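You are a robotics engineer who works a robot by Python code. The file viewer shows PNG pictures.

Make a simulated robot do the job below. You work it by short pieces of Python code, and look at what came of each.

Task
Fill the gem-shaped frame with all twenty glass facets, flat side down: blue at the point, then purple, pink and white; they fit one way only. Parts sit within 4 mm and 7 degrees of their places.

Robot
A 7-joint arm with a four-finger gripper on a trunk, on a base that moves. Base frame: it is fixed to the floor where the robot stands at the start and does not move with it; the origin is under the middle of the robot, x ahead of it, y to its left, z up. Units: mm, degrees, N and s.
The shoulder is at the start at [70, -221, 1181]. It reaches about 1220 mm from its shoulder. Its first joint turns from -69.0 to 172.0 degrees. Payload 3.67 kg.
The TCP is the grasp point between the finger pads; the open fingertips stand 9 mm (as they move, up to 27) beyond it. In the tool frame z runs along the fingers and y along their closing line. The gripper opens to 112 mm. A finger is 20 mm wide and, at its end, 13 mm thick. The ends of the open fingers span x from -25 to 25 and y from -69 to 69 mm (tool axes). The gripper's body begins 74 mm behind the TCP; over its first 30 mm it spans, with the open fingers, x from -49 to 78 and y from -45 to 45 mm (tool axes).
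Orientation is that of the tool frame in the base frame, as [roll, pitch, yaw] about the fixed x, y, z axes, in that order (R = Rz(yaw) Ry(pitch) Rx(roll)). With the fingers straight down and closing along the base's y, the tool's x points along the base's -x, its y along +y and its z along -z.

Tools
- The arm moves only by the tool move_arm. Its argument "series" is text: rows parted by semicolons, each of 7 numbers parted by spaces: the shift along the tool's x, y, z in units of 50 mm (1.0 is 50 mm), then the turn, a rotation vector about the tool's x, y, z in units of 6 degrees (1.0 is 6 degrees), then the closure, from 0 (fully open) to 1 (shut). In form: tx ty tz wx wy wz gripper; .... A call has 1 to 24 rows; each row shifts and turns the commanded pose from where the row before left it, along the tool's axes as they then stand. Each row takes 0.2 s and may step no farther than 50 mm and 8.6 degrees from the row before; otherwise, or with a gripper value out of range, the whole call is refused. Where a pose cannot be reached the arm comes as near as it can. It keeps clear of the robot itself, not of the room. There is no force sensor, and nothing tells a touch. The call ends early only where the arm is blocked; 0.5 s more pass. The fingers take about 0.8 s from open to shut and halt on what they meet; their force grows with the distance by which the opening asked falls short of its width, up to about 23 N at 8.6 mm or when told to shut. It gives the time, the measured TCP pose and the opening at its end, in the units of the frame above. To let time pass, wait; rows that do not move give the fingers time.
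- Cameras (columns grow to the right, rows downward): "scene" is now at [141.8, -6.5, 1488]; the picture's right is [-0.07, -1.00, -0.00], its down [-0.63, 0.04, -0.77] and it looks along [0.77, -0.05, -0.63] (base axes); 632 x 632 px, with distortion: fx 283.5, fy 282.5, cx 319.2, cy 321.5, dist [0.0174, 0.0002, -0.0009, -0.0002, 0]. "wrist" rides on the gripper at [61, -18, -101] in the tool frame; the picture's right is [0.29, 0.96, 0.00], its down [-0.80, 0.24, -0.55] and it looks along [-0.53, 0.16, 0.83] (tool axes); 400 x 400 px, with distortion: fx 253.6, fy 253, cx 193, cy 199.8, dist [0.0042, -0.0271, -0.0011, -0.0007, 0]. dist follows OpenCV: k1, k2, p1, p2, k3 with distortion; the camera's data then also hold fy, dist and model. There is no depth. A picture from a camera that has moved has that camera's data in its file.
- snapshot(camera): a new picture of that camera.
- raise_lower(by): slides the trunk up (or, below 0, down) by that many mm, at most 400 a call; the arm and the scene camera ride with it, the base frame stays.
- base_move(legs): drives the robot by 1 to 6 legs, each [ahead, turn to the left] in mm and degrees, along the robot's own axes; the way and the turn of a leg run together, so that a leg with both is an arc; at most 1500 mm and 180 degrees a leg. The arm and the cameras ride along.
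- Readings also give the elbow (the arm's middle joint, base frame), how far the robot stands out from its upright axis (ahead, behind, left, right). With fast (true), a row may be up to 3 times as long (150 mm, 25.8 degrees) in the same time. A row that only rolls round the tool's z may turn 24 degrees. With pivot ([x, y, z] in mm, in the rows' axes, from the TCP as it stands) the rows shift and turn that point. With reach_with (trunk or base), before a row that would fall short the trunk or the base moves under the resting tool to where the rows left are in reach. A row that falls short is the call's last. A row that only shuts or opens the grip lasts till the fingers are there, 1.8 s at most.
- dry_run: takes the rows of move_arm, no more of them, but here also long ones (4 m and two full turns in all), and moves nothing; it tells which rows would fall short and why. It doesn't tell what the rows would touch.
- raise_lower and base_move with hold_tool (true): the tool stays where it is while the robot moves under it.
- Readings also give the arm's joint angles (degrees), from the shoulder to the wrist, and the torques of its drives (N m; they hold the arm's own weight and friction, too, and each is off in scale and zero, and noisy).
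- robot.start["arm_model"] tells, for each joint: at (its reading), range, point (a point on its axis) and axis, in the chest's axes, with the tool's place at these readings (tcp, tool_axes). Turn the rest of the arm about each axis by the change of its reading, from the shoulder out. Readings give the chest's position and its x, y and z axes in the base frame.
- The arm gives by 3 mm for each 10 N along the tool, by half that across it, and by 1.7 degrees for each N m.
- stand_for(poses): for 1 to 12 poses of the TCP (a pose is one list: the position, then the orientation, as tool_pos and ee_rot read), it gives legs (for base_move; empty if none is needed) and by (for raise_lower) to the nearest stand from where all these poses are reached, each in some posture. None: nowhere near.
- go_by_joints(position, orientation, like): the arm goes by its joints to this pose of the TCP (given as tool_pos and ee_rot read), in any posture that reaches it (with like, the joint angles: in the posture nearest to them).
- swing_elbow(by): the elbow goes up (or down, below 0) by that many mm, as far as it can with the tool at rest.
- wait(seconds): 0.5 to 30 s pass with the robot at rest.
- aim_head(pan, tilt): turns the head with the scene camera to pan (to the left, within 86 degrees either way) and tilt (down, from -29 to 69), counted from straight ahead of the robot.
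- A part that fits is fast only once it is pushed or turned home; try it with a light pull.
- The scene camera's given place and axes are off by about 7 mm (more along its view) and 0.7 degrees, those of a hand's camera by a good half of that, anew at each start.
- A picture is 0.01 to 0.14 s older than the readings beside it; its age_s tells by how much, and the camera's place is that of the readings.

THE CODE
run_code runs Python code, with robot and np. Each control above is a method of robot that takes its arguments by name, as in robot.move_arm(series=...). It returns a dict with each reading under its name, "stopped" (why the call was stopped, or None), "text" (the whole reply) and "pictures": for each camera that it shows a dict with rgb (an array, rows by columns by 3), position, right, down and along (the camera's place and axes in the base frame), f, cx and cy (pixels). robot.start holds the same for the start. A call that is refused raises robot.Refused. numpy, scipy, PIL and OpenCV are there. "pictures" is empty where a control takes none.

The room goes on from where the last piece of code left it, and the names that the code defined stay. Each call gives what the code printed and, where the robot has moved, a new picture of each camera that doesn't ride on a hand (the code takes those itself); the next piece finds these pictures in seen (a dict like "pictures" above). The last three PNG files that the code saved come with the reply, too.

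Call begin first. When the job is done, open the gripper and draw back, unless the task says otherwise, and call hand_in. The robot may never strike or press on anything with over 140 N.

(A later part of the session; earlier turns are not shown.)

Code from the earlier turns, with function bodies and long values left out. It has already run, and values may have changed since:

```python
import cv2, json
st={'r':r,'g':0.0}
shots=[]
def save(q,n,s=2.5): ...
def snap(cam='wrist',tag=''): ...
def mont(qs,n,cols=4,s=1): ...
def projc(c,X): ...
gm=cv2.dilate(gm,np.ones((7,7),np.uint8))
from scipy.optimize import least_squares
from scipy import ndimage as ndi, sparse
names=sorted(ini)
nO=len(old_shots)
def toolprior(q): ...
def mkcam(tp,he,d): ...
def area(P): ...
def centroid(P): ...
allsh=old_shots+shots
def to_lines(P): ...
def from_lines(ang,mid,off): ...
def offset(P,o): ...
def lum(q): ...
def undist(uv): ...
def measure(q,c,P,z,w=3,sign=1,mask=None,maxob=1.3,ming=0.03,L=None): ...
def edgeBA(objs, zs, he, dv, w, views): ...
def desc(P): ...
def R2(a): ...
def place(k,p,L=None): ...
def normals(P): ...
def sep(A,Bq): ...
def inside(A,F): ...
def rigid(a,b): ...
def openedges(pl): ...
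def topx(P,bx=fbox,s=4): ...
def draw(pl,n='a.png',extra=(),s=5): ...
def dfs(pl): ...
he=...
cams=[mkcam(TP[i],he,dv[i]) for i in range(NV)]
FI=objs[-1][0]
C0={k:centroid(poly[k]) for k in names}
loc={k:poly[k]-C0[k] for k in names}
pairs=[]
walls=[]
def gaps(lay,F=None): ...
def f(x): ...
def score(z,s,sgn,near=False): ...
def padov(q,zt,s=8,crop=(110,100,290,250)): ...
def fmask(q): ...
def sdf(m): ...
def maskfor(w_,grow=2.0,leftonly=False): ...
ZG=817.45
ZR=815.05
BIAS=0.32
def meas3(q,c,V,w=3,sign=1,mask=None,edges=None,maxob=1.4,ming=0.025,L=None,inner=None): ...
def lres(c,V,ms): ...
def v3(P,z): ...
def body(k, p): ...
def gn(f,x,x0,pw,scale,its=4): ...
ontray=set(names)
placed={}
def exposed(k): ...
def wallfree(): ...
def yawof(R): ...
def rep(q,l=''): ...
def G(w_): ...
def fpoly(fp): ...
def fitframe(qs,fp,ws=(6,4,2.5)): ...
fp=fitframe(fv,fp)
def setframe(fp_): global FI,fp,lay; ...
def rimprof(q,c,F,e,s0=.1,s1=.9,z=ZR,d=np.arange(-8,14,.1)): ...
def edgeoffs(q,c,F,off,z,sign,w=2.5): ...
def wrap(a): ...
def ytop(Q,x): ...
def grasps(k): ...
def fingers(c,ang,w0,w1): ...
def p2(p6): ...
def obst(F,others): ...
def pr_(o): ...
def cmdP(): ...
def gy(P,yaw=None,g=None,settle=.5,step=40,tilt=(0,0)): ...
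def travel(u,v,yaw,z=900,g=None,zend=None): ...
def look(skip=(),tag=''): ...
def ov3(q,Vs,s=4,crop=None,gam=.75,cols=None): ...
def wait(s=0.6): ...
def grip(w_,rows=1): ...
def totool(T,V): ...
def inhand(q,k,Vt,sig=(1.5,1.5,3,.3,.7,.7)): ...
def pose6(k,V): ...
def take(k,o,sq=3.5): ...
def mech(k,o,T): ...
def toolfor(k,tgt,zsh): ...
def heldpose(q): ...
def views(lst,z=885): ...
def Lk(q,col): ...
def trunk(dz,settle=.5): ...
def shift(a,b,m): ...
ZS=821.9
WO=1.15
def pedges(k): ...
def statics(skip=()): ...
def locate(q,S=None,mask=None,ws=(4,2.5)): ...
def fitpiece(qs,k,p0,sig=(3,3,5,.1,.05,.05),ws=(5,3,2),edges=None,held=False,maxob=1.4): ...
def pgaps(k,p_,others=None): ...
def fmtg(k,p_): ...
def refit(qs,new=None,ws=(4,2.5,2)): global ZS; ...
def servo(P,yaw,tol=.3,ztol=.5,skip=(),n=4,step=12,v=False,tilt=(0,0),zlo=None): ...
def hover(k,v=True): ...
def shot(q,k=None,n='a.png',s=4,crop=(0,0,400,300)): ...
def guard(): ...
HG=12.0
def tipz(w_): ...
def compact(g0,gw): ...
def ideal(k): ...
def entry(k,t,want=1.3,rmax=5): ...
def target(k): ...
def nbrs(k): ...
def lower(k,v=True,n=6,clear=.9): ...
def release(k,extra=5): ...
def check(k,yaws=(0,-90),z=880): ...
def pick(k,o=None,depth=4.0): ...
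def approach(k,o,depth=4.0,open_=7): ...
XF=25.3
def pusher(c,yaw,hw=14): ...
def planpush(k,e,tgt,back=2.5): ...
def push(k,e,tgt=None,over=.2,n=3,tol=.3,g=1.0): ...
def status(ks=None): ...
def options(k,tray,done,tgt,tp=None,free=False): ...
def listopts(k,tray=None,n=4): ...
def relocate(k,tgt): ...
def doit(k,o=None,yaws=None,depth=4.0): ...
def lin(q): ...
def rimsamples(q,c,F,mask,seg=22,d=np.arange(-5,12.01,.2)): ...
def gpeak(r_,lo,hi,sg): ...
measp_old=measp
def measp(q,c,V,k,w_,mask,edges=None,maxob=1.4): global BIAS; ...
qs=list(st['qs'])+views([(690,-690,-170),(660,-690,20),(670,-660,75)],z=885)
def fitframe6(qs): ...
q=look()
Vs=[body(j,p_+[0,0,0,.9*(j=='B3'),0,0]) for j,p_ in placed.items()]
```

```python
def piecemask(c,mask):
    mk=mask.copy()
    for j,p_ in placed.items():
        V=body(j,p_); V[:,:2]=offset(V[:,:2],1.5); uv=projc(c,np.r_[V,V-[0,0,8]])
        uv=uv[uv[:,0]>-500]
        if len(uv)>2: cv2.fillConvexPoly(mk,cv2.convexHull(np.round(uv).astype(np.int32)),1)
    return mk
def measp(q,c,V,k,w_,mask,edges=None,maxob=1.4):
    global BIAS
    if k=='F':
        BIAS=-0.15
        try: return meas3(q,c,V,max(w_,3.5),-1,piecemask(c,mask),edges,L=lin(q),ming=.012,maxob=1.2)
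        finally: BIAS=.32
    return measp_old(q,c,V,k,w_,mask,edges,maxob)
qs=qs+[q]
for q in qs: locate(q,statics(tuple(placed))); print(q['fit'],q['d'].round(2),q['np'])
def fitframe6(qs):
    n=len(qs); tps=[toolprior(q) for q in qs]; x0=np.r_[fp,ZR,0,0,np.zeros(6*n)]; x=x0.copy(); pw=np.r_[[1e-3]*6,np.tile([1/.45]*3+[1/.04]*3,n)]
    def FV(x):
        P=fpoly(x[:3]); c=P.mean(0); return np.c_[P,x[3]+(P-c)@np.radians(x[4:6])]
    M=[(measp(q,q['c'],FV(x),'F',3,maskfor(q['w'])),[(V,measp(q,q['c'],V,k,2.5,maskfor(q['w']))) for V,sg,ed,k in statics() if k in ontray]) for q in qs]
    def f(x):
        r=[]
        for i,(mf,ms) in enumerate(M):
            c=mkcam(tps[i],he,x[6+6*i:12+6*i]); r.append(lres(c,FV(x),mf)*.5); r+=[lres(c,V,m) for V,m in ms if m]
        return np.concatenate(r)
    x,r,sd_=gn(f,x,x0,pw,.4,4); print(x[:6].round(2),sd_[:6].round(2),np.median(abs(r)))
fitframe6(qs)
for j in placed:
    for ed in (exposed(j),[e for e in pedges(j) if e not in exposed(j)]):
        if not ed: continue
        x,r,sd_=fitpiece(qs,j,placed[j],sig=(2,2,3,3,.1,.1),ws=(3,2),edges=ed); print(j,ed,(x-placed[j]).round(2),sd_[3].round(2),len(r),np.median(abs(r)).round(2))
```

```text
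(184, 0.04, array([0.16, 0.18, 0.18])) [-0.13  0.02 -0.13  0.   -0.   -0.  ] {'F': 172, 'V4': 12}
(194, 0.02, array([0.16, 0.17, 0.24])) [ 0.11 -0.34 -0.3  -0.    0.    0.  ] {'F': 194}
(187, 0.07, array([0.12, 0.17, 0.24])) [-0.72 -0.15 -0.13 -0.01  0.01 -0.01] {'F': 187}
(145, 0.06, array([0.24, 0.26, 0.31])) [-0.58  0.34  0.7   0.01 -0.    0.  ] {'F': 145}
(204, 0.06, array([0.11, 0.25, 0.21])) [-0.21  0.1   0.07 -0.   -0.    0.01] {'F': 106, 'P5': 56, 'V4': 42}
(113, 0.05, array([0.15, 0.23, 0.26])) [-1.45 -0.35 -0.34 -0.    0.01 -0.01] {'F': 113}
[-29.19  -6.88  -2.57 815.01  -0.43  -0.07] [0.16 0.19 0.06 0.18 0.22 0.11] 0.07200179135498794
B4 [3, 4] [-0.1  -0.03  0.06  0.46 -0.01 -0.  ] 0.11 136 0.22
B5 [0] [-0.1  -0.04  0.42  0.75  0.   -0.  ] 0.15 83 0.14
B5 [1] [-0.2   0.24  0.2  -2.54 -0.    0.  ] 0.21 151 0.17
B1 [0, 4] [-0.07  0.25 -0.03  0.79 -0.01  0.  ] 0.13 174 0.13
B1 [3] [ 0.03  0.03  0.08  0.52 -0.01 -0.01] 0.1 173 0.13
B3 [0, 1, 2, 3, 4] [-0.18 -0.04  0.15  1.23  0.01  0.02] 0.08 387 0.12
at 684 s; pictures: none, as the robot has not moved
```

```python
ZS=822.7
def pedges(k): return exposed(k)
def tipz(w_): return float(np.interp(w_,[0,15,30,40,50,60,112],[26.1,26.45,26.3,25.8,24.9,23.6,9]))
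for j in placed: placed[j][3]=ZS
refit(qs,'B3'); status()
def planpush(k,yaw,tgt,back=2.5):
    Pt=place(k,tgt); Pn=place(k,p2(placed[k])); n=np.array([np.cos(np.radians(yaw)),np.sin(np.radians(yaw))]); t=np.array([-n[1],n[0]])
    h=Pt@n; hn=Pn@n; sup=Pt[h>h.max()-.8]; lo0,hi0=(sup@t).min(),(sup@t).max(); out=max(hn.max()-h.max(),0); d=placed[k][:2]-tgt[:2]; best=None
    for s in np.arange(lo0-12,hi0+12.1,1):
        c1=n*(h.max()+XF)+t*s; c0=c1+t*np.clip(d@t,-2,2)+n*(out+back)
        cl=min([min(sep(pusher(c,yaw),place(j,p2(p_))) for c in (c0,c1)) for j,p_ in placed.items() if j!=k]+[9])
        lo,hi=max(lo0,s-11),min(hi0,s+11)
        if hi<lo: continue
        sc_=tgt[:2]@t; sc=min(sc_-lo,hi-sc_,8)-max(0,1.2-cl)*20-abs(s-np.clip(sc_,lo0,hi0)-(5 if hi0-lo0<3 else 0))*.02
        if best is None or sc>best[0]: best=(sc,c0,c1,cl)
    return best
def enormal(k,e): return float(np.degrees(np.arctan2(*normals(place(k,ideal(k)))[e][::-1])))
def push(k,yaw,tgt=None,over=.2,n=3,tol=.3,g=1.0):
    tgt=ideal(k) if tgt is None else tgt
    sc,c0,c1,cl=planpush(k,yaw,tgt); print('push',k,'score %.1f clearance %.1f yaw %.0f'%(sc,cl,yaw)); assert cl>.7
    z=ZS-5.0+tipz(0); nrm=np.array([np.cos(np.radians(yaw)),np.sin(np.radians(yaw))]); sk=tuple(nbrs(k))+(k,)
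    assert c0[1]+min(-100*np.sin(np.radians(yaw))-40*abs(np.cos(np.radians(yaw))),-62)>-842
    travel(c0[0],c0[1],yaw,g=g,zend=z+22); st['b']=np.zeros(3); st['nb']=0; st['by']=0
    servo(np.r_[c0,z+11],yaw,tol=.8,ztol=1,n=3); gy(np.r_[c0,z]+st['b'],yaw+st['by'],step=6); q=look(); Tf=q['T'][0].copy()
    print('  down',(Tf-np.r_[c0,z]).round(2)); assert Tf[2]<z+1.8
    locate(q,statics(sk),q['mask']); off=Tf-q['T'][0]; C=np.r_[c1,z]+st['b']; hT=(place(k,tgt)@nrm).max(); last=None
    for i in range(n):
        gy(C,step=1.2); q=look(sk); q['c']=(q['c'][0]+off,q['c'][1])
        p0=np.r_[tgt[:2],np.degrees(tgt[2]),ZS,0,0]
        x,r,sd_=fitpiece(q,k,p0,sig=(1,1,1.5,.05,.05,.05),ws=(4,2.5),edges=pedges(k))
        rem=(place(k,p2(x))@nrm).max()-hT; et=(q['T'][0]+off-np.r_[c1,z]); print('  tool',et.round(2),'piece',(x-p0)[:3].round(2),'rem %.2f'%rem,sd_[:3].round(2),len(r))
        if rem<tol or (last is not None and last-rem<.1 and i>=2): break
        last=rem; C=C-np.r_[nrm*max(min(rem+over,1.2),.8),0]
    placed[k]=np.r_[x[:3],ZS,0,0]; st['qp']=q
    P=cmdP(); gy(P+np.r_[nrm*2.5,0],step=2.5,settle=0); gy(cmdP()+[0,0,12],step=6,settle=0); gy([P[0],P[1],885],step=20,settle=0)
    return q
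def pick(k,o=None,depth=3.5):
    t,en=target(k)
    o=o or options(k,ontray,{j:p2(v) for j,v in placed.items()},t)[0]; pr_(o); st['o']=o
    if o['tin']<1: depth=min(depth,3.0)
    approach(k,o,depth); q=take(k,o); Vm=mech(k,o,st['q0']['T'])
    print('mech-img',(Vm-st['V0']).mean(0).round(2),(Vm-st['V1']).mean(0).round(2))
    st['Vm']=Vm; st['held']=(k,(Vm+st['V0']*.7+st['V1']*.3)/2)
    st['himg']=np.hstack([ov3(x_,[st['held'][1]@x_['T'][1].T+x_['T'][0]],4,(125,100,275,250)) for x_ in (st['q0'],q)])
print([(e,round(enormal('B3',e))) for e in exposed('B3')])
q=push('B3',-8); check('B3',(-10,-90)); status()
```

```text
refit n 1674 mad 0.08 frame [0.18 0.02 0.07] ZS 822.68 new z/tilt [ 0.09  0.31 -0.16] [0.16 0.4  0.39] moved {'B3': [0.02, -0.07, 0.03]}
B3 off nominal [ 1.65 -1.11] -2.37 deg B5:2.58/3.03 B4:1.95/2.30 B1:-0.20/0.98
B4 [0.39 0.19] 0.4 ideal [0.64 0.2 ] B1:-0.70/-0.43 B3:2.30/1.95 B5:0.37/-0.02 w0:0.45/0.68 w1:0.71/0.96
B5 [-0.14 -0.47] -0.1 ideal [ 0.3  -0.18] B4:-0.02/0.37 B3:3.03/2.58 w0:0.66/0.59
B1 [-0.13  1.6 ] 0.8 ideal [0.34 1.37] B3:0.98/-0.20 B4:-0.43/-0.70 w1:1.28/1.78
B3 [ 1.65 -1.11] -2.4 ideal [ 2.38 -0.98] B5:2.58/3.03 B4:1.95/2.30 B1:-0.20/0.98
[(0, -77), (1, -28), (2, 31), (3, 60), (4, 93)]
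push B3 score -1.3 clearance 9.0 yaw -8
  down [-0.59  0.78 -0.27]
  tool [-0.75 -0.51  0.39] piece [-0.78 -0.17 -1.86] rem -0.72 [0.07 0.03 0.18] 79
  neighbour B1 moved [-0.9  -0.73 -1.  ]
refit n 584 mad 0.05 frame [-0.05  0.32 -0.06] ZS 822.68 new z/tilt [ 0.23  0.86 -0.4 ] [0.32 0.66 0.68] moved {'B3': [0.1, 0.24, 0.72]}
B3 off nominal [-1.37 -0.41] -1.10 deg B5:-0.66/-0.44 B4:-0.91/-0.72 B1:-0.24/0.14
B4 [ 0.44 -0.2 ] 0.5 ideal [ 0.69 -0.19] B1:-0.49/-0.91 B3:-0.72/-0.91 B5:0.37/0.02 w0:0.79/1.03 w1:0.44/0.72
B5 [-0.06 -0.83] 0.0 ideal [ 0.38 -0.54] B4:0.02/0.37 B3:-0.44/-0.66 w0:0.95/0.97
B1 [-1.03  0.59] -0.2 ideal [-0.55  0.35] B3:0.14/-0.24 B4:-0.91/-0.49 w1:0.26/0.02
B3 [-1.37 -0.41] -1.1 ideal [-0.64 -0.27] B5:-0.66/-0.44 B4:-0.91/-0.72 B1:-0.24/0.14
at 709 s; pictures: scene, a.png
```

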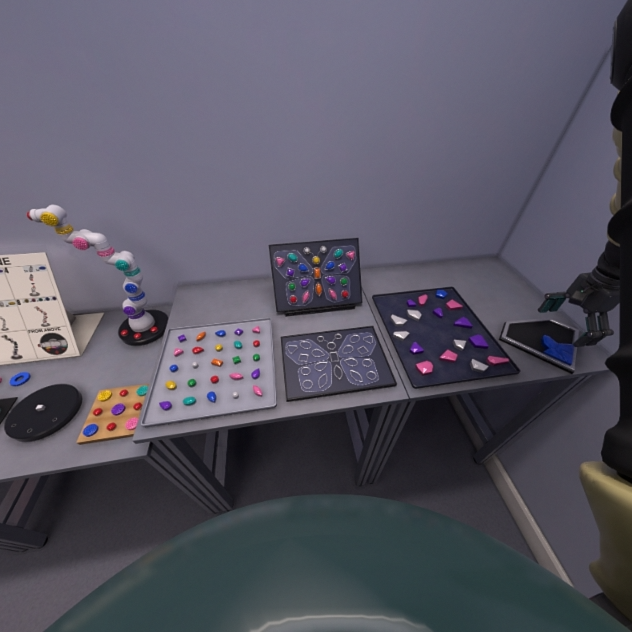

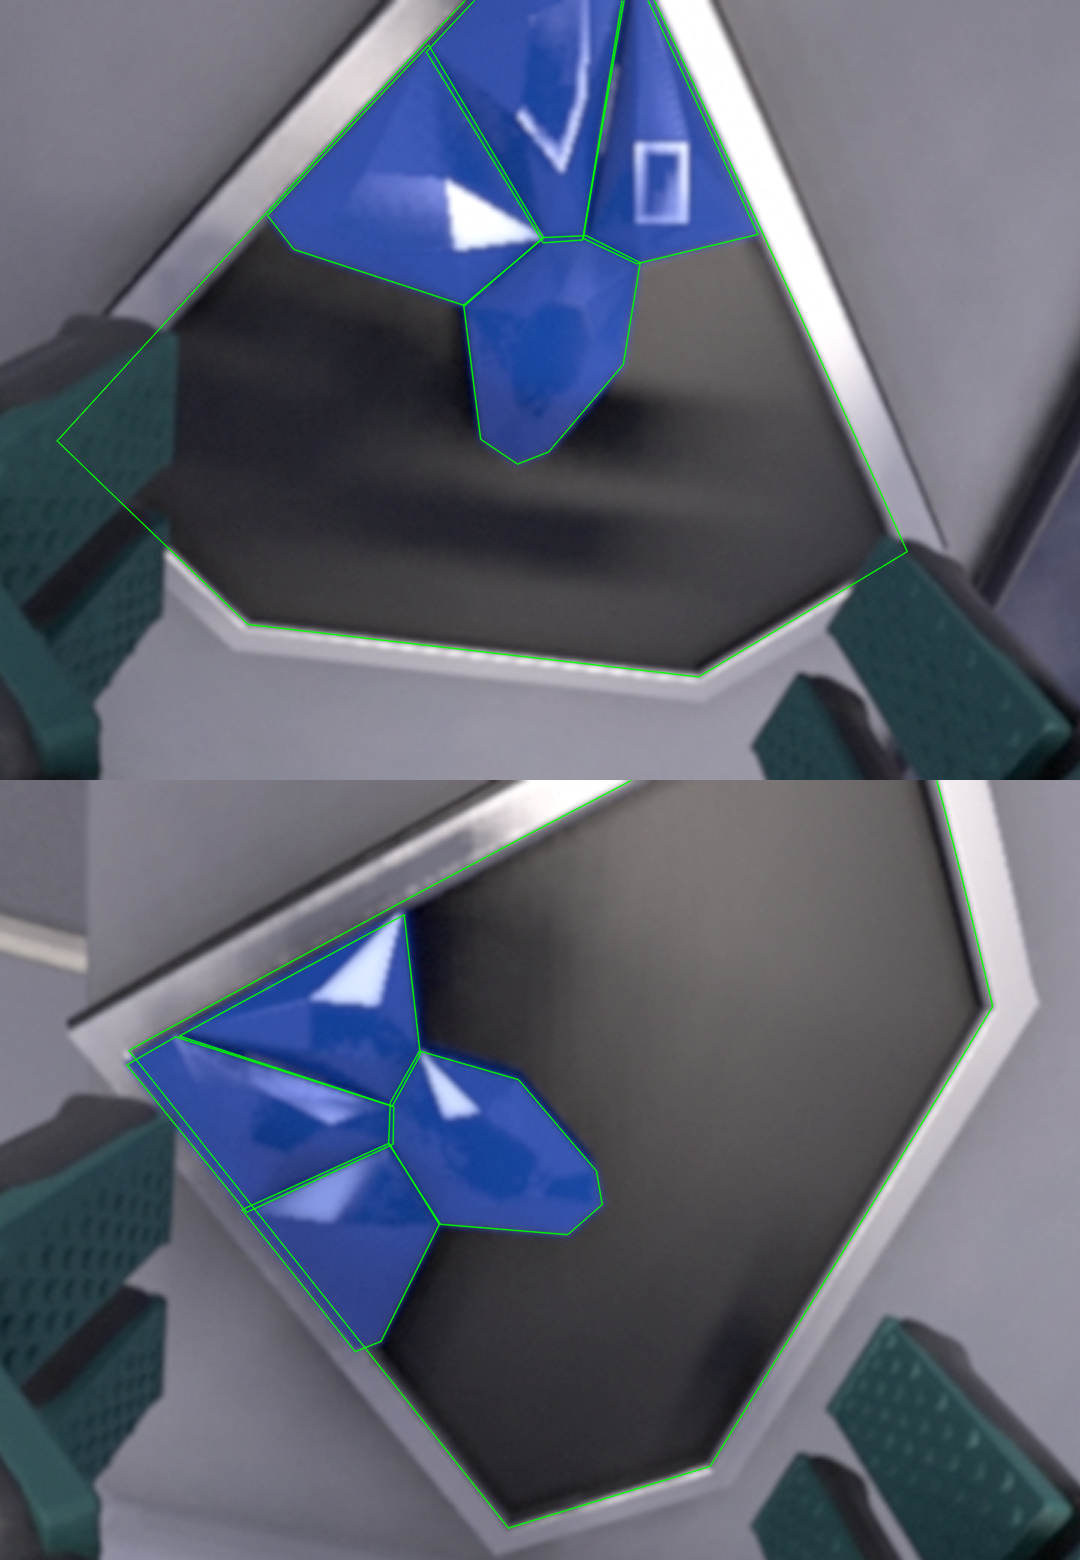

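```python
def settle():
    ks=list(placed); x0=np.array([p2(placed[k]) for k in ks]); P0={k:place(k,p2(placed[k])) for k in ks}; N0={k:normals(P0[k]) for k in ks}; EX={k:exposed(k) for k in ks}
    FW=offset(FI,-WO); nF=normals(FW); dF=(FW*nF).sum(1); prs=[p_ for p_ in pairs if p_[0] in placed and p_[2] in placed]; ws_=[w_ for w_ in walls if w_[0] in placed]
    def f(x):
        X=x.reshape(-1,3); PP={k:place(k,X[i]) for i,k in enumerate(ks)}; r=list(((X-x0)*[1,1,25]).ravel())
        for k in ks:
            for e in EX[k]:
                for v in (e,(e+1)%len(P0[k])): r.append((PP[k][v]-P0[k][v])@N0[k][e]*8)
        for k,e,j,g in prs: r.append(min((PP[j][g]-PP[k][(e+1)%len(PP[k])])@N0[k][e]+.1,0)*5)
        for k,e,w_ in ws_: r+=[min(dF[w_]-nF[w_]@PP[k][v]+.1,0)*5 for v in (e,(e+1)%len(PP[k]))]
        return np.array(r)
    X=least_squares(f,x0.ravel(),max_nfev=8).x.reshape(-1,3)
    for i,k in enumerate(ks): placed[k]=np.r_[X[i,:2],np.degrees(X[i,2]),ZS,0,0]
def check(k,yaws=(0,-90),z=880):
    qs=[]; c=placed[k][:2]; cc=(c*2+FI.mean(0))/3
    for y in yaws:
        P=cc+15*np.array([np.cos(np.radians(y)),np.sin(np.radians(y))]); P[1]=max(P[1],-735)
        travel(P[0],P[1],y,z=z,g=0.0 if P[1]>-720 else G(66)); qs.append(snap(tag='view'))
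    st['qs']=qs
    for q in qs: locate(q,statics(tuple(nbrs(k))+(k,)))
    for j in nbrs(k)+[k]:
        if pedges(j):
            x,r,sd_=fitpiece(qs,j,placed[j],sig=(.7,.7,1,.1,.1,.1) if j!=k else (2,2,3,.1,.1,.1),ws=(6,4,3) if j==k else (5,3),edges=pedges(j))
            if np.linalg.norm((x-placed[j])[:2])>.5: print('  ',j,'moved',(x-placed[j])[:3].round(2)); placed[j]=np.r_[x[:3],ZS,0,0]
    zt=refit(qs,k); settle()
    save(np.vstack([ov3(q,[v3(FI,ZR)]+[body(j,p_) for j,p_ in placed.items()],3,(20,0,380,260)) for q in qs]),'a.png',1); return zt
def doit(k,o=None,yaws=None,depth=3.5):
    pick(k,o,depth); q=hover(k,v=False); q,ok=lower(k,clear=.8)
    save(np.vstack([st['himg'],ov3(q,[v3(FI,ZR)]+[body(j,p_) for j,p_ in placed.items()]+[body(k,heldpose(q))],3,(0,40,400,260))]),'b.png',.8)
    if not ok: return False
    release(k); y=st['yaw']; check(k,yaws or ((-90,0) if y<-45 else (0,-90))); status([k]+nbrs(k)); print([(e,round(enormal(k,e))) for e in exposed(k)]); return True
settle(); status()
k='B2'; doit(k)
```

```text
B4 [-0.37 -0.03] -0.0 ideal [-0.12 -0.02] B1:0.01/-0.11 B3:0.00/-0.12 B5:0.84/0.81 w0:0.08/0.22 w1:0.19/0.17
B5 [-0.34 -0.08] -0.0 ideal [0.09 0.22] B4:0.81/0.84 B3:0.05/-0.16 w0:0.21/0.19
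B1 [-1.06  0.53] -0.2 ideal [-0.58  0.3 ] B3:0.21/-0.16 B4:-0.11/0.01 w1:0.20/-0.05
B3 [-1.36 -0.4 ] -1.1 ideal [-0.63 -0.27] B5:-0.16/0.05 B4:-0.12/0.00 B1:-0.16/0.21
   B2 e 2 gap w 32.4 m 10.5 pm 5.0 span 19.6 off -0.5 cl 13.7 tin -12.0 h 14.0 y0 19.1 y1 2.4 sc 8.5
!! pose error [-3.7  1.8 -2.1 -0.3  0.1 -0.1]
!! pose error [-3.6  2.8 -0.7 -0.3  0.2 -0.1]
B2 moved [ 0.02 -0.02  0.16] 86 0.13 | at grasp [ 0.2  -0.52  0.04] (273, 0.09)
closed w 33.0 of 32.4 shift [ 0.43 -0.11  0.19] 68 0.12 [0.08 0.08 0.38]
lifted w 33.0 slip [ 0.02  0.17 -0.1  -0.06 -0.32  0.36] 37 0.16 [0.18 0.19 0.73 0.29 0.6  0.62] shoulder z in tool 23.52
mech-img [ 0.37 -0.12  0.02] [ 0.45 -0.27 -0.04]
target [-0.71 -0.52] B5:0.44/0.32 B3:0.66/0.38 w0:0.25/0.27 | entry [2.89 1.11] B5:3.54/3.42 B3:1.68/1.39 w0:1.31/1.32
slip [ 0.09  0.13  0.2   0.04 -0.23  0.05] 46 {'F': 82, 'P5': 42, 'V4': 35, 'B5': 16, 'B1': 31, 'B3': 3} w 33.0
obstacle 14 drop 6.5
   servo [ 672.1 -651.4  859.5] [ 0.9   0.11 -0.08] -0.06 n 202 mad 0.09 [0.06 0.1  0.11]
   servo [ 672.1 -651.4  859.5] [-0.33  0.27 -0.73] -0.05 n 196 mad 0.08 [0.06 0.11 0.11]
in mouth [-0.93 -0.23 -0.03] slip [ 0.06  0.19 -0.08  0.02 -0.56  0.08]
   slid [-0.42 -0.69 -0.04] n 141 off [0. 0. 0.]
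   slid [-0.28 -0.2  -0.04] n 141 off [0. 0. 0.]
at release: vs target [-0.31 -0.21] B5:0.06/-0.03 B3:0.45/0.19 w0:0.23/0.22 slip [ 0.16  0.1   0.46 -0.03 -0.2   0.28]
   B3 moved [0.92 3.31 1.16]
   B2 moved [ 1.9  -1.03 -0.44]
refit n 596 mad 0.05 frame [-0.06 -0.05 -0.03] ZS 822.68 new z/tilt [ 0.17 -0.04 -0.2 ] [1.41 2.96 2.94] moved {'B2': [-0.08, 0.04, 0.07]}
B2 off nominal [ 0.84 -1.69] -0.36 deg B5:1.36/1.42 B3:-4.00/-3.74 w0:2.26/2.10
B2 [ 0.76 -0.55] -0.0 ideal [ 1.47 -0.04] B5:1.81/1.76 B3:-2.34/-1.74 w0:1.26/1.25
B5 [-0.42  0.08] 0.1 ideal [0.02 0.37] B2:1.76/1.81 B4:0.94/0.78 B3:-0.09/0.19 w0:-0.01/0.09
B3 [-0.39  2.46] 1.4 ideal [0.34 2.59] B2:-1.74/-2.34 B5:0.19/-0.09 B4:1.35/1.11 B1:2.75/2.20
[(3, -28), (4, 42)]
at 747 s; pictures: scene, b.png, a.png
```

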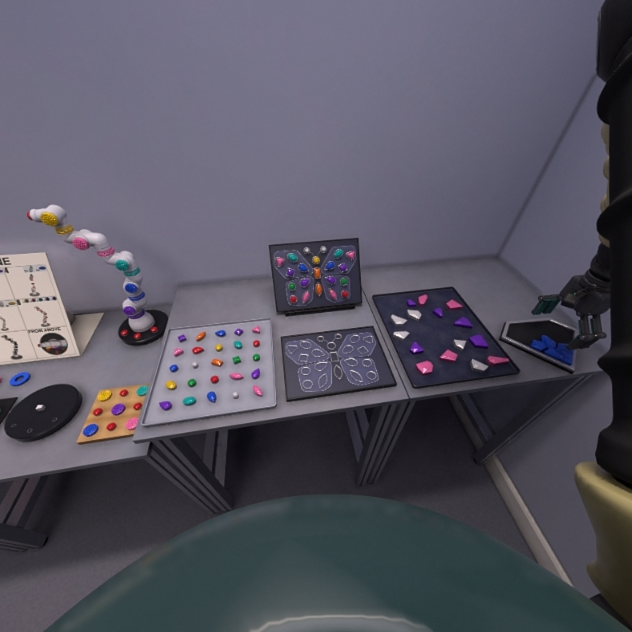

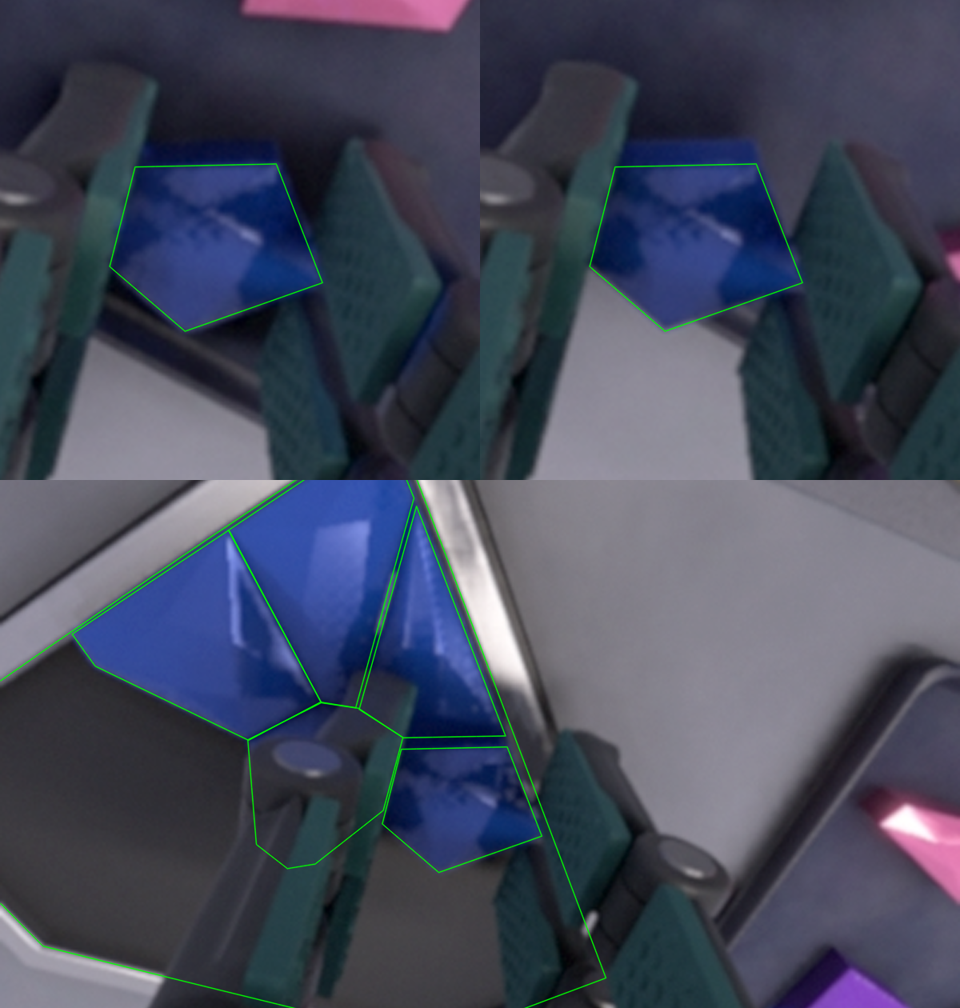

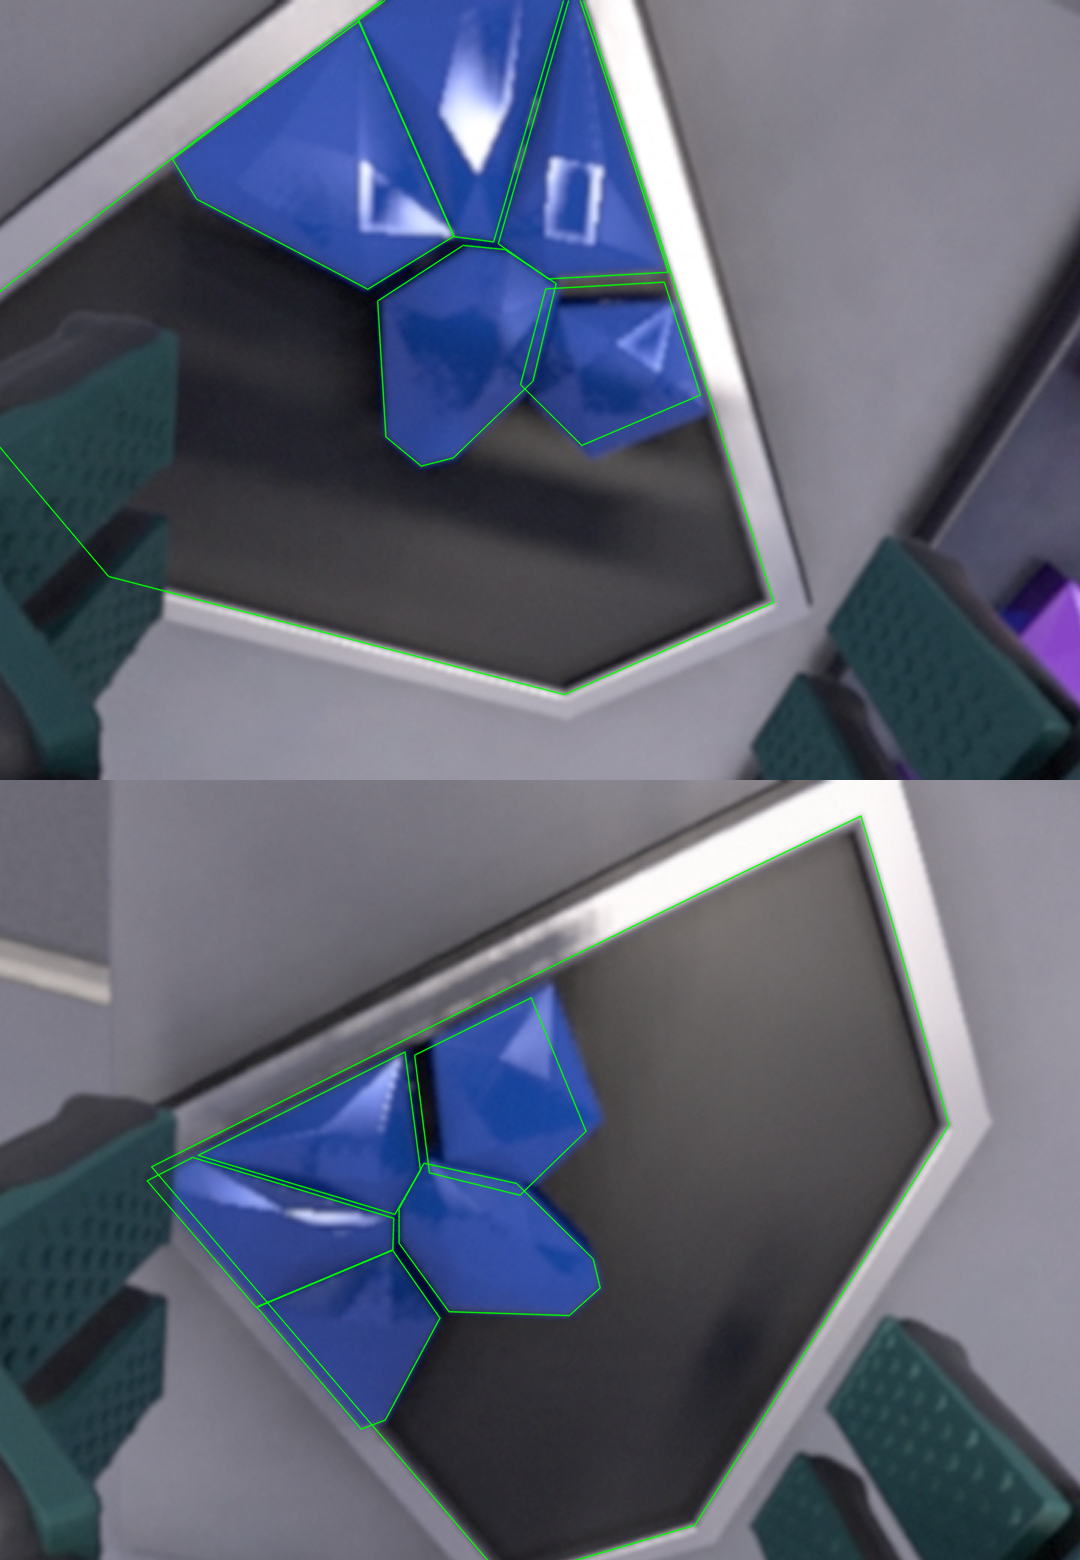

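```python
def coarse(qs,k,p0,rng=8,arng=9,edges=None):
    edges=exposed(k) if edges is None else edges; P=loc[k]; nn=normals(P); S=[];N=[]
    for e in edges:
        a,b=P[e],P[(e+1)%len(P)]; m=max(2,int(np.linalg.norm(b-a)/3))
        for s in (np.arange(m)+.5)/m: S.append(a+s*(b-a)); N.append(nn[e])
    S=np.array(S);N=np.array(N); g=np.arange(-rng,rng+.01,.6); D=np.array(np.meshgrid(g,g)).reshape(2,-1).T; best=(-9,None)
    for da in np.arange(-arng,arng+.01,1.5):
        R=R2(np.radians(p0[2]+da)); sc=np.zeros(len(D))
        for q in qs:
            L=np.minimum(Lk(q,k[0]),.55); mk=maskfor(q['w']); v=[]
            for sg in (-1,1):
                X=((S+sg*N*1.1)@R.T+p0[:2])[None]+D[:,None]; uv=projc(q['c'],np.concatenate([X,np.full(X.shape[:2]+(1,),p0[3])],2))
                v.append(ndi.map_coordinates(np.where(mk>0,np.nan,L),[uv[...,1],uv[...,0]],order=1,cval=np.nan))
            sc+=np.nan_to_num(v[0]-v[1]).mean(1)
        sc-=np.linalg.norm(D,axis=1)*.003+abs(da)*.001; i=sc.argmax()
        if sc[i]>best[0]: best=(sc[i],np.r_[p0[:2]+D[i],p0[2]+da,p0[3],0,0])
    return best[1]
def remeasure(qs,k,wide=None):
    wide=nbrs(k)+[k] if wide is None else wide
    for q in qs: locate(q,statics(tuple(wide)))
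    for j in wide:
        if not exposed(j): continue
        tot=sum(np.linalg.norm(loc[j][e]-loc[j][(e+1)%len(loc[j])]) for e in exposed(j))
        p0=coarse(qs,j,placed[j]) if j==k else (coarse(qs,j,placed[j],4,3) if len(exposed(j))>1 else placed[j])
        x,r,sd_=fitpiece(qs,j,p0,sig=(1,1,1.5,.1,.1,.1),ws=(4,3),edges=exposed(j))
        if np.linalg.norm((x-placed[j])[:2])>.5 or j==k: print('  ',j,'moved',(x-placed[j])[:3].round(2),len(r)); placed[j]=np.r_[x[:3],ZS,0,0]
    zt=refit(qs,k); settle()
    save(np.vstack([ov3(q,[v3(FI,ZR)]+[body(j,p_) for j,p_ in placed.items()],3,(20,0,380,250)) for q in qs[:2]]),'a.png',.9); return zt
def check(k,yaws=(0,-90),z=880,wide=None):
    qs=[]; c=placed[k][:2]; cc=(c*2+FI.mean(0))/3
    for y in yaws:
        P=cc+15*np.array([np.cos(np.radians(y)),np.sin(np.radians(y))]); P[1]=max(P[1],-735)
        travel(P[0],P[1],y,z=z,g=0.0 if P[1]>-720 else G(66)); qs.append(snap(tag='view'))
    st['qs']=qs; return remeasure(qs,k,wide)
remeasure(st['qs'],'B2',['B1','B3','B2']); status()
```

```text
B3 moved [-0.05  0.53 -1.27] 100
   B2 moved [ 2.52  3.29 -0.54] 68
refit n 634 mad 0.05 frame [-0.04  0.01 -0.01] ZS 822.69 new z/tilt [ 0.26 -0.46  1.18] [0.61 1.91 1.85] moved {'B2': [-0.0, 0.03, -0.04]}
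B2 off nominal [3.3  2.75] -0.57 deg B5:5.17/5.36 B3:0.30/0.65 w0:0.56/0.31
B4 [-0.38  0.08] -0.2 ideal [-0.13  0.09] B1:-0.03/-0.10 B3:1.34/1.41 B5:0.73/0.93 w0:-0.03/0.07 w1:0.33/0.21
B5 [-0.39  0.05] 0.1 ideal [0.05 0.34] B2:5.36/5.17 B4:0.93/0.73 B3:-0.08/-0.07 w0:0.03/0.14
B1 [-0.97  0.73] -0.3 ideal [-0.49  0.5 ] B3:2.80/2.89 B4:-0.10/-0.03 w1:0.45/0.11
B3 [-0.39  2.97] 0.1 ideal [0.34 3.11] B2:0.65/0.30 B5:-0.07/-0.08 B4:1.41/1.34 B1:2.89/2.80
B2 [3.3  2.75] -0.6 ideal [4.01 3.27] B5:5.17/5.36 B3:0.30/0.65 w0:0.56/0.31
at 747 s; pictures: a.png
```

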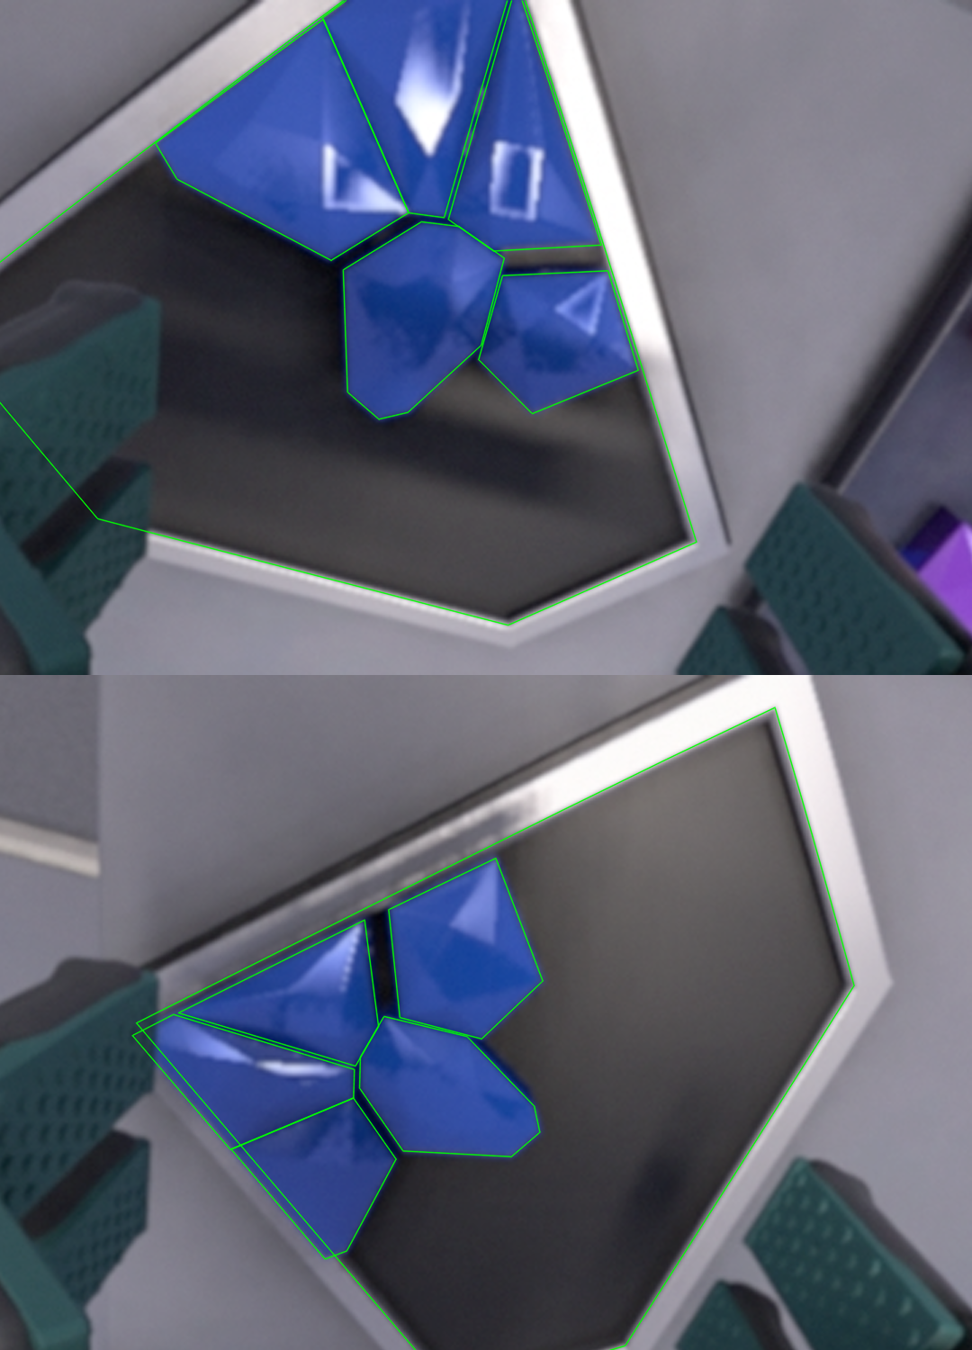

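```python
q=push('B2',enormal('B2',4)); 
placed['B3']=np.r_[ideal('B3')[:2],np.degrees(ideal('B3')[2]),ZS,0,0]
check('B2',(10,-90)); status()
```

```text
push B2 score 8.0 clearance 9.0 yaw 42
  down [ 0.36 -0.53  0.71]
  tool [ 1.3  -0.07 -0.22] piece [ 0.46 -0.17 -0.37] rem 0.33 [0.12 0.21 0.57] 21
  tool [ 0.34 -0.63  0.35] piece [-0.31 -0.84 -0.33] rem -0.70 [0.12 0.22 0.58] 20
   B2 moved [-0.01  0.64  0.32] 68
refit n 630 mad 0.06 frame [ 0.04 -0.03 -0.04] ZS 822.68 new z/tilt [-0.07 -0.39  0.47] [0.61 1.91 1.95] moved {'B2': [0.08, -0.01, -0.03]}
B2 off nominal [-1.02 -0.72] 0.05 deg B5:0.12/0.07 B3:-0.07/0.38 w0:0.20/0.22
B4 [-0.42  0.06] -0.1 ideal [-0.16  0.07] B1:-0.03/-0.04 B3:0.24/0.42 B5:0.73/0.93 w0:-0.03/0.07 w1:0.28/0.18
B5 [-0.44  0.04] 0.1 ideal [-0.    0.33] B2:0.07/0.12 B4:0.93/0.73 B3:0.10/0.29 w0:-0.01/0.13
B1 [-0.95  0.72] -0.2 ideal [-0.48  0.49] B3:0.21/0.57 B4:-0.04/-0.03 w1:0.40/0.17
B3 [-0.92  0.11] 1.1 ideal [-0.19  0.24] B2:0.38/-0.07 B5:0.29/0.10 B4:0.42/0.24 B1:0.57/0.21
B2 [-1.02 -0.72] 0.0 ideal [-0.31 -0.2 ] B5:0.12/0.07 B3:-0.07/0.38 w0:0.20/0.22
at 774 s; pictures: scene, a.png
```

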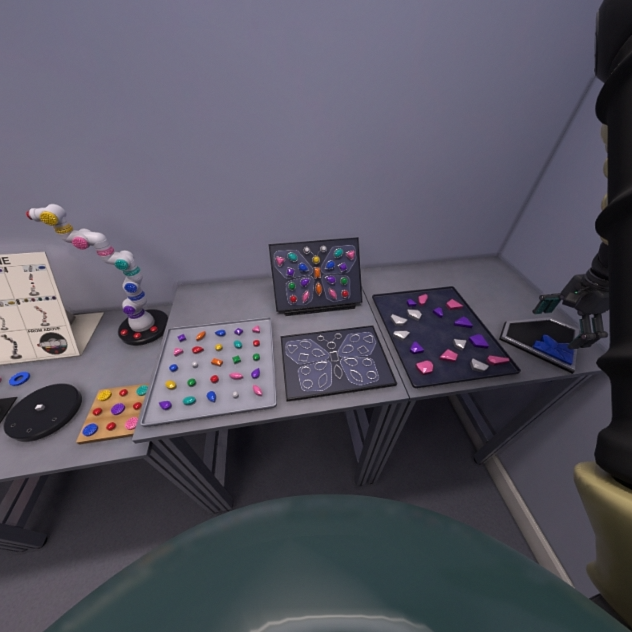

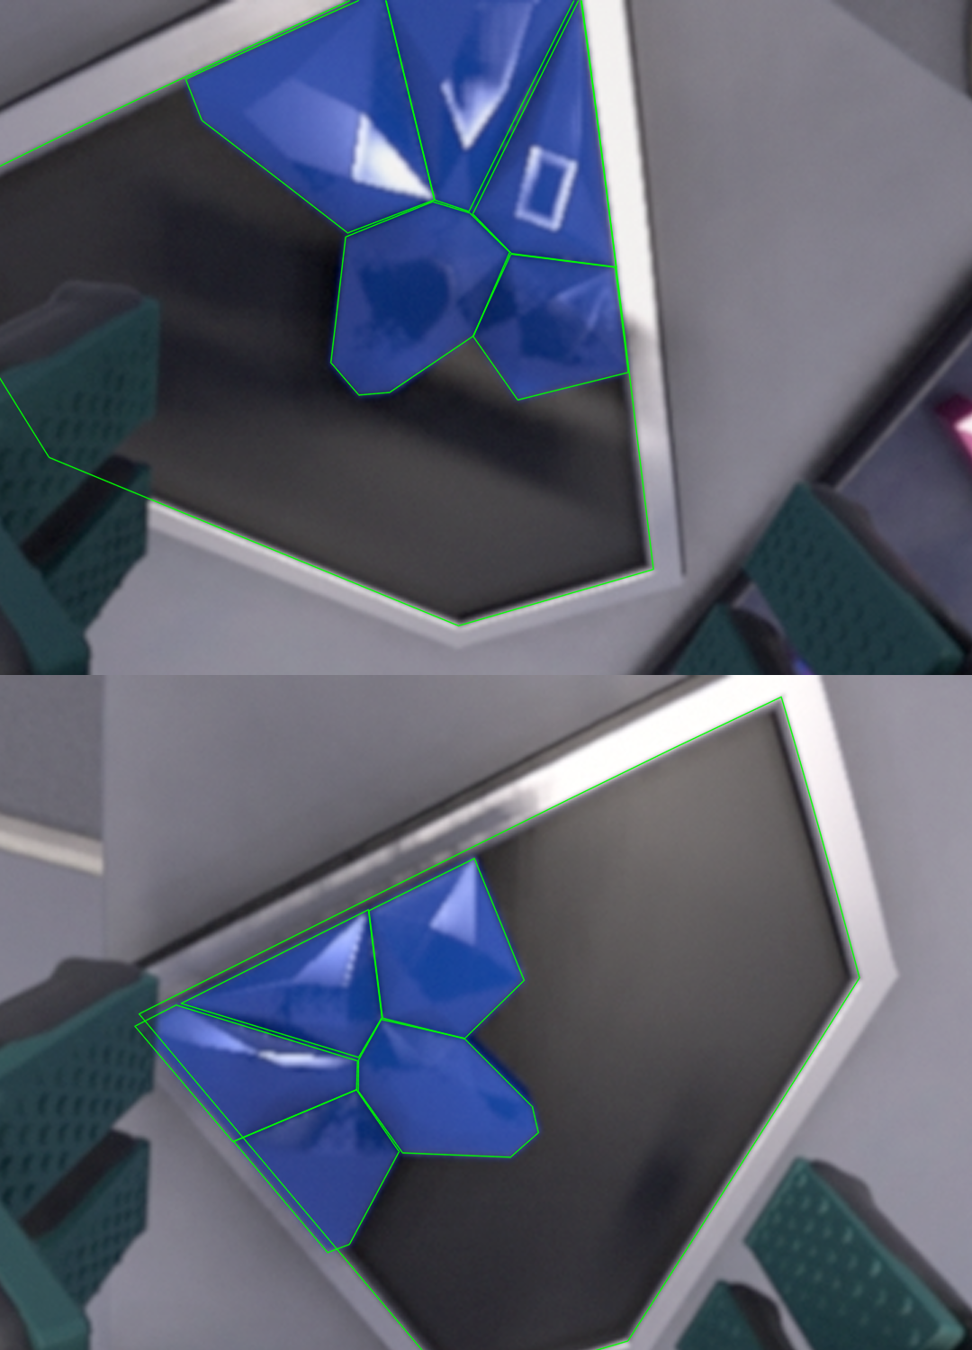

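```python
def lower2(k,v=True,n=6,clear=1.0):
    """down into the mouth at the entry pose, no slide"""
    en,o=st['en'],st['o']; done={j:p2(p_) for j,p_ in placed.items()}
    Pe,ye=toolfor(k,en,ZS); h=obst(fingers(Pe[:2],ye,o['w'],o['w']+5),done); top=ZS-11+h if h>6 else ZS-HG+h
    zr=max(top+clear+tipz(o['w']),Pe[2]+.6); print('obstacle',h,'drop %.1f'%(zr-Pe[2])); st['zr']=zr
    gmin=pgaps(k,en)[0].min()
    q,e=servo(Pe+[0,0,HG+1.3],ye,tol=min(.7,max(.25,gmin*.5)),ztol=.7,zlo=.9,n=n,v=v)
    gy(np.r_[Pe[:2],zr]+st['b'],ye+st['by'],step=8); q=look(); e=q['T'][0]-np.r_[Pe[:2],zr]
    d=inhand(q,k,st['held'][1])[1]; hp=heldpose(q); st['hp']=hp; print('in mouth',e.round(2),'slip',d.round(2),fmtg(k,p2(hp)))
    return q,not(e[2]>1.6 or abs(d[3])>1 or abs(d[4:]).max()>2)
def release(k,extra=5):
    o=st['o']; hp=st['hp'].copy(); grip(o['w']+extra); st['held']=None; hp[3]=ZS; hp[4:]=0
    q=look((k,)); st['qr']=q; print('tool at opening',(q['T'][0]-shots[-2]['T'][0]).round(2))
    P=cmdP(); gy(P+[0,0,10],step=5,settle=0); gy([P[0],P[1],885],step=20,settle=0)
    placed[k]=hp
def allV(): return [v3(FI,ZR)]+[body(j,p_) for j,p_ in placed.items()]
def doit(k,o=None,yaws=None,depth=3.5):
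    pick(k,o,depth); q=hover(k,v=False); q,ok=lower2(k)
    a=ov3(q,allV()+[body(k,heldpose(q))],3,(0,40,400,260))
    if not ok: print('!! blocked?'); save(np.vstack([st['himg'],a]),'b.png',1); return False
    release(k); save(np.vstack([a,ov3(st['qr'],allV(),3,(0,40,400,260))]),'b.png',.8)
    y=st['yaw']; check(k,yaws or ((-90,0) if y<-45 else (0,-90))); status([k]+nbrs(k)); print([(e,round(enormal(k,e))) for e in exposed(k)]); return True
k='V1'; listopts(k); doit(k)
```

```text
V1 e 2 pad w 23.1 m 9.0 pm 9.0 span 20.0 off 11.2 cl 6.5 tin 18.7 h 14.0 y0 -94.4 y1 -30.4 sc 8.8
   V1 e 3 pad w 20.9 m 3.0 pm 3.0 span 18.5 off -17.2 cl 1.0 tin 3.1 h 14.0 y0 21.8 y1 85.8 sc -9.3
   V1 e 3 pad w 20.9 m 3.0 pm 3.0 span 18.5 off -17.2 cl 1.0 tin 3.1 h 14.0 y0 -158.2 y1 -94.2 sc -9.6
   V1 e 3 gap w 17.2 m 14.3 pm 5.0 span 25.8 off 1.6 cl -4.4 tin 20.0 h 14.0 y0 21.8 y1 85.8 sc -28.1
   V1 e 2 pad w 23.1 m 9.0 pm 9.0 span 20.0 off 11.2 cl 6.5 tin 18.7 h 14.0 y0 -94.4 y1 -30.4 sc 8.8
!! pose error [-4.5  1.3 -2.8 -0.3  0.2  0.4]
V1 moved [-0.09 -0.1   0.15] 58 0.19 | at grasp [-0.1  -0.07  0.05] (174, 0.07)
closed w 23.8 of 23.1 shift [ 0.97 -0.65 -0.07] 34 0.07 [0.19 0.1  0.72]
lifted w 23.8 slip [-0.01 -0.24  0.32  0.01  0.01  0.01] 5 0.11 [1.5  0.26 2.56 0.3  0.7  0.7 ] shoulder z in tool 23.16
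mech-img [ 0.57 -0.87  0.  ] [ 0.8  -0.87  0.01]
target [-0.98 -0.4 ] B2:0.80/0.62 B3:0.09/0.62 | entry [1.21 0.7 ] B2:1.54/1.36 B3:1.30/1.83
slip [ 0.12 -1.96  0.59 -0.01 -0.02  0.13] 28 {'F': 85, 'P5': 6, 'B2': 19} w 23.8
obstacle 14 drop 7.2
   servo [ 684.2 -657.2  859.1] [-0.1   0.01  0.39] 0.13 n 103 mad 0.05 [0.17 0.16 0.28]
in mouth [-0.12 -0.04  0.76] slip [ 0.27 -1.4   0.26 -0.   -0.02  0.07] B2:1.50/1.27 B3:1.25/1.71
tool at opening [ 0.55 -0.27 -0.23]
   B3 moved [-0.26 -0.66 -2.4 ] 65
   V1 moved [ 0.38 -1.15  0.01] 58
refit n 640 mad 0.06 frame [ 0.01  0.08 -0.06] ZS 822.72 new z/tilt [ 0.29 -0.65 -0.6 ] [0.47 1.91 2.48] moved {'V1': [0.02, 0.12, -0.18]}
V1 off nominal [ 0.5  -0.87] 0.28 deg B2:2.34/2.16 B3:1.89/1.41
V1 [ 0.5  -0.87] 0.3 ideal [ 1.47 -0.47] B2:2.34/2.16 B3:1.86/1.39
B2 [-1.13 -0.88] 0.1 ideal [-0.42 -0.36] B5:0.04/0.00 B3:0.56/0.19 V1:2.16/2.34 w0:0.24/0.28
B3 [-1.1  -0.62] -1.3 ideal [-0.38 -0.48] V1:1.39/1.86 B2:0.19/0.56 B5:0.23/0.53 B4:0.16/0.30 B1:-0.25/0.19
[(0, 89), (3, -4), (4, 70)]
at 809 s; pictures: scene, b.png, a.png
```

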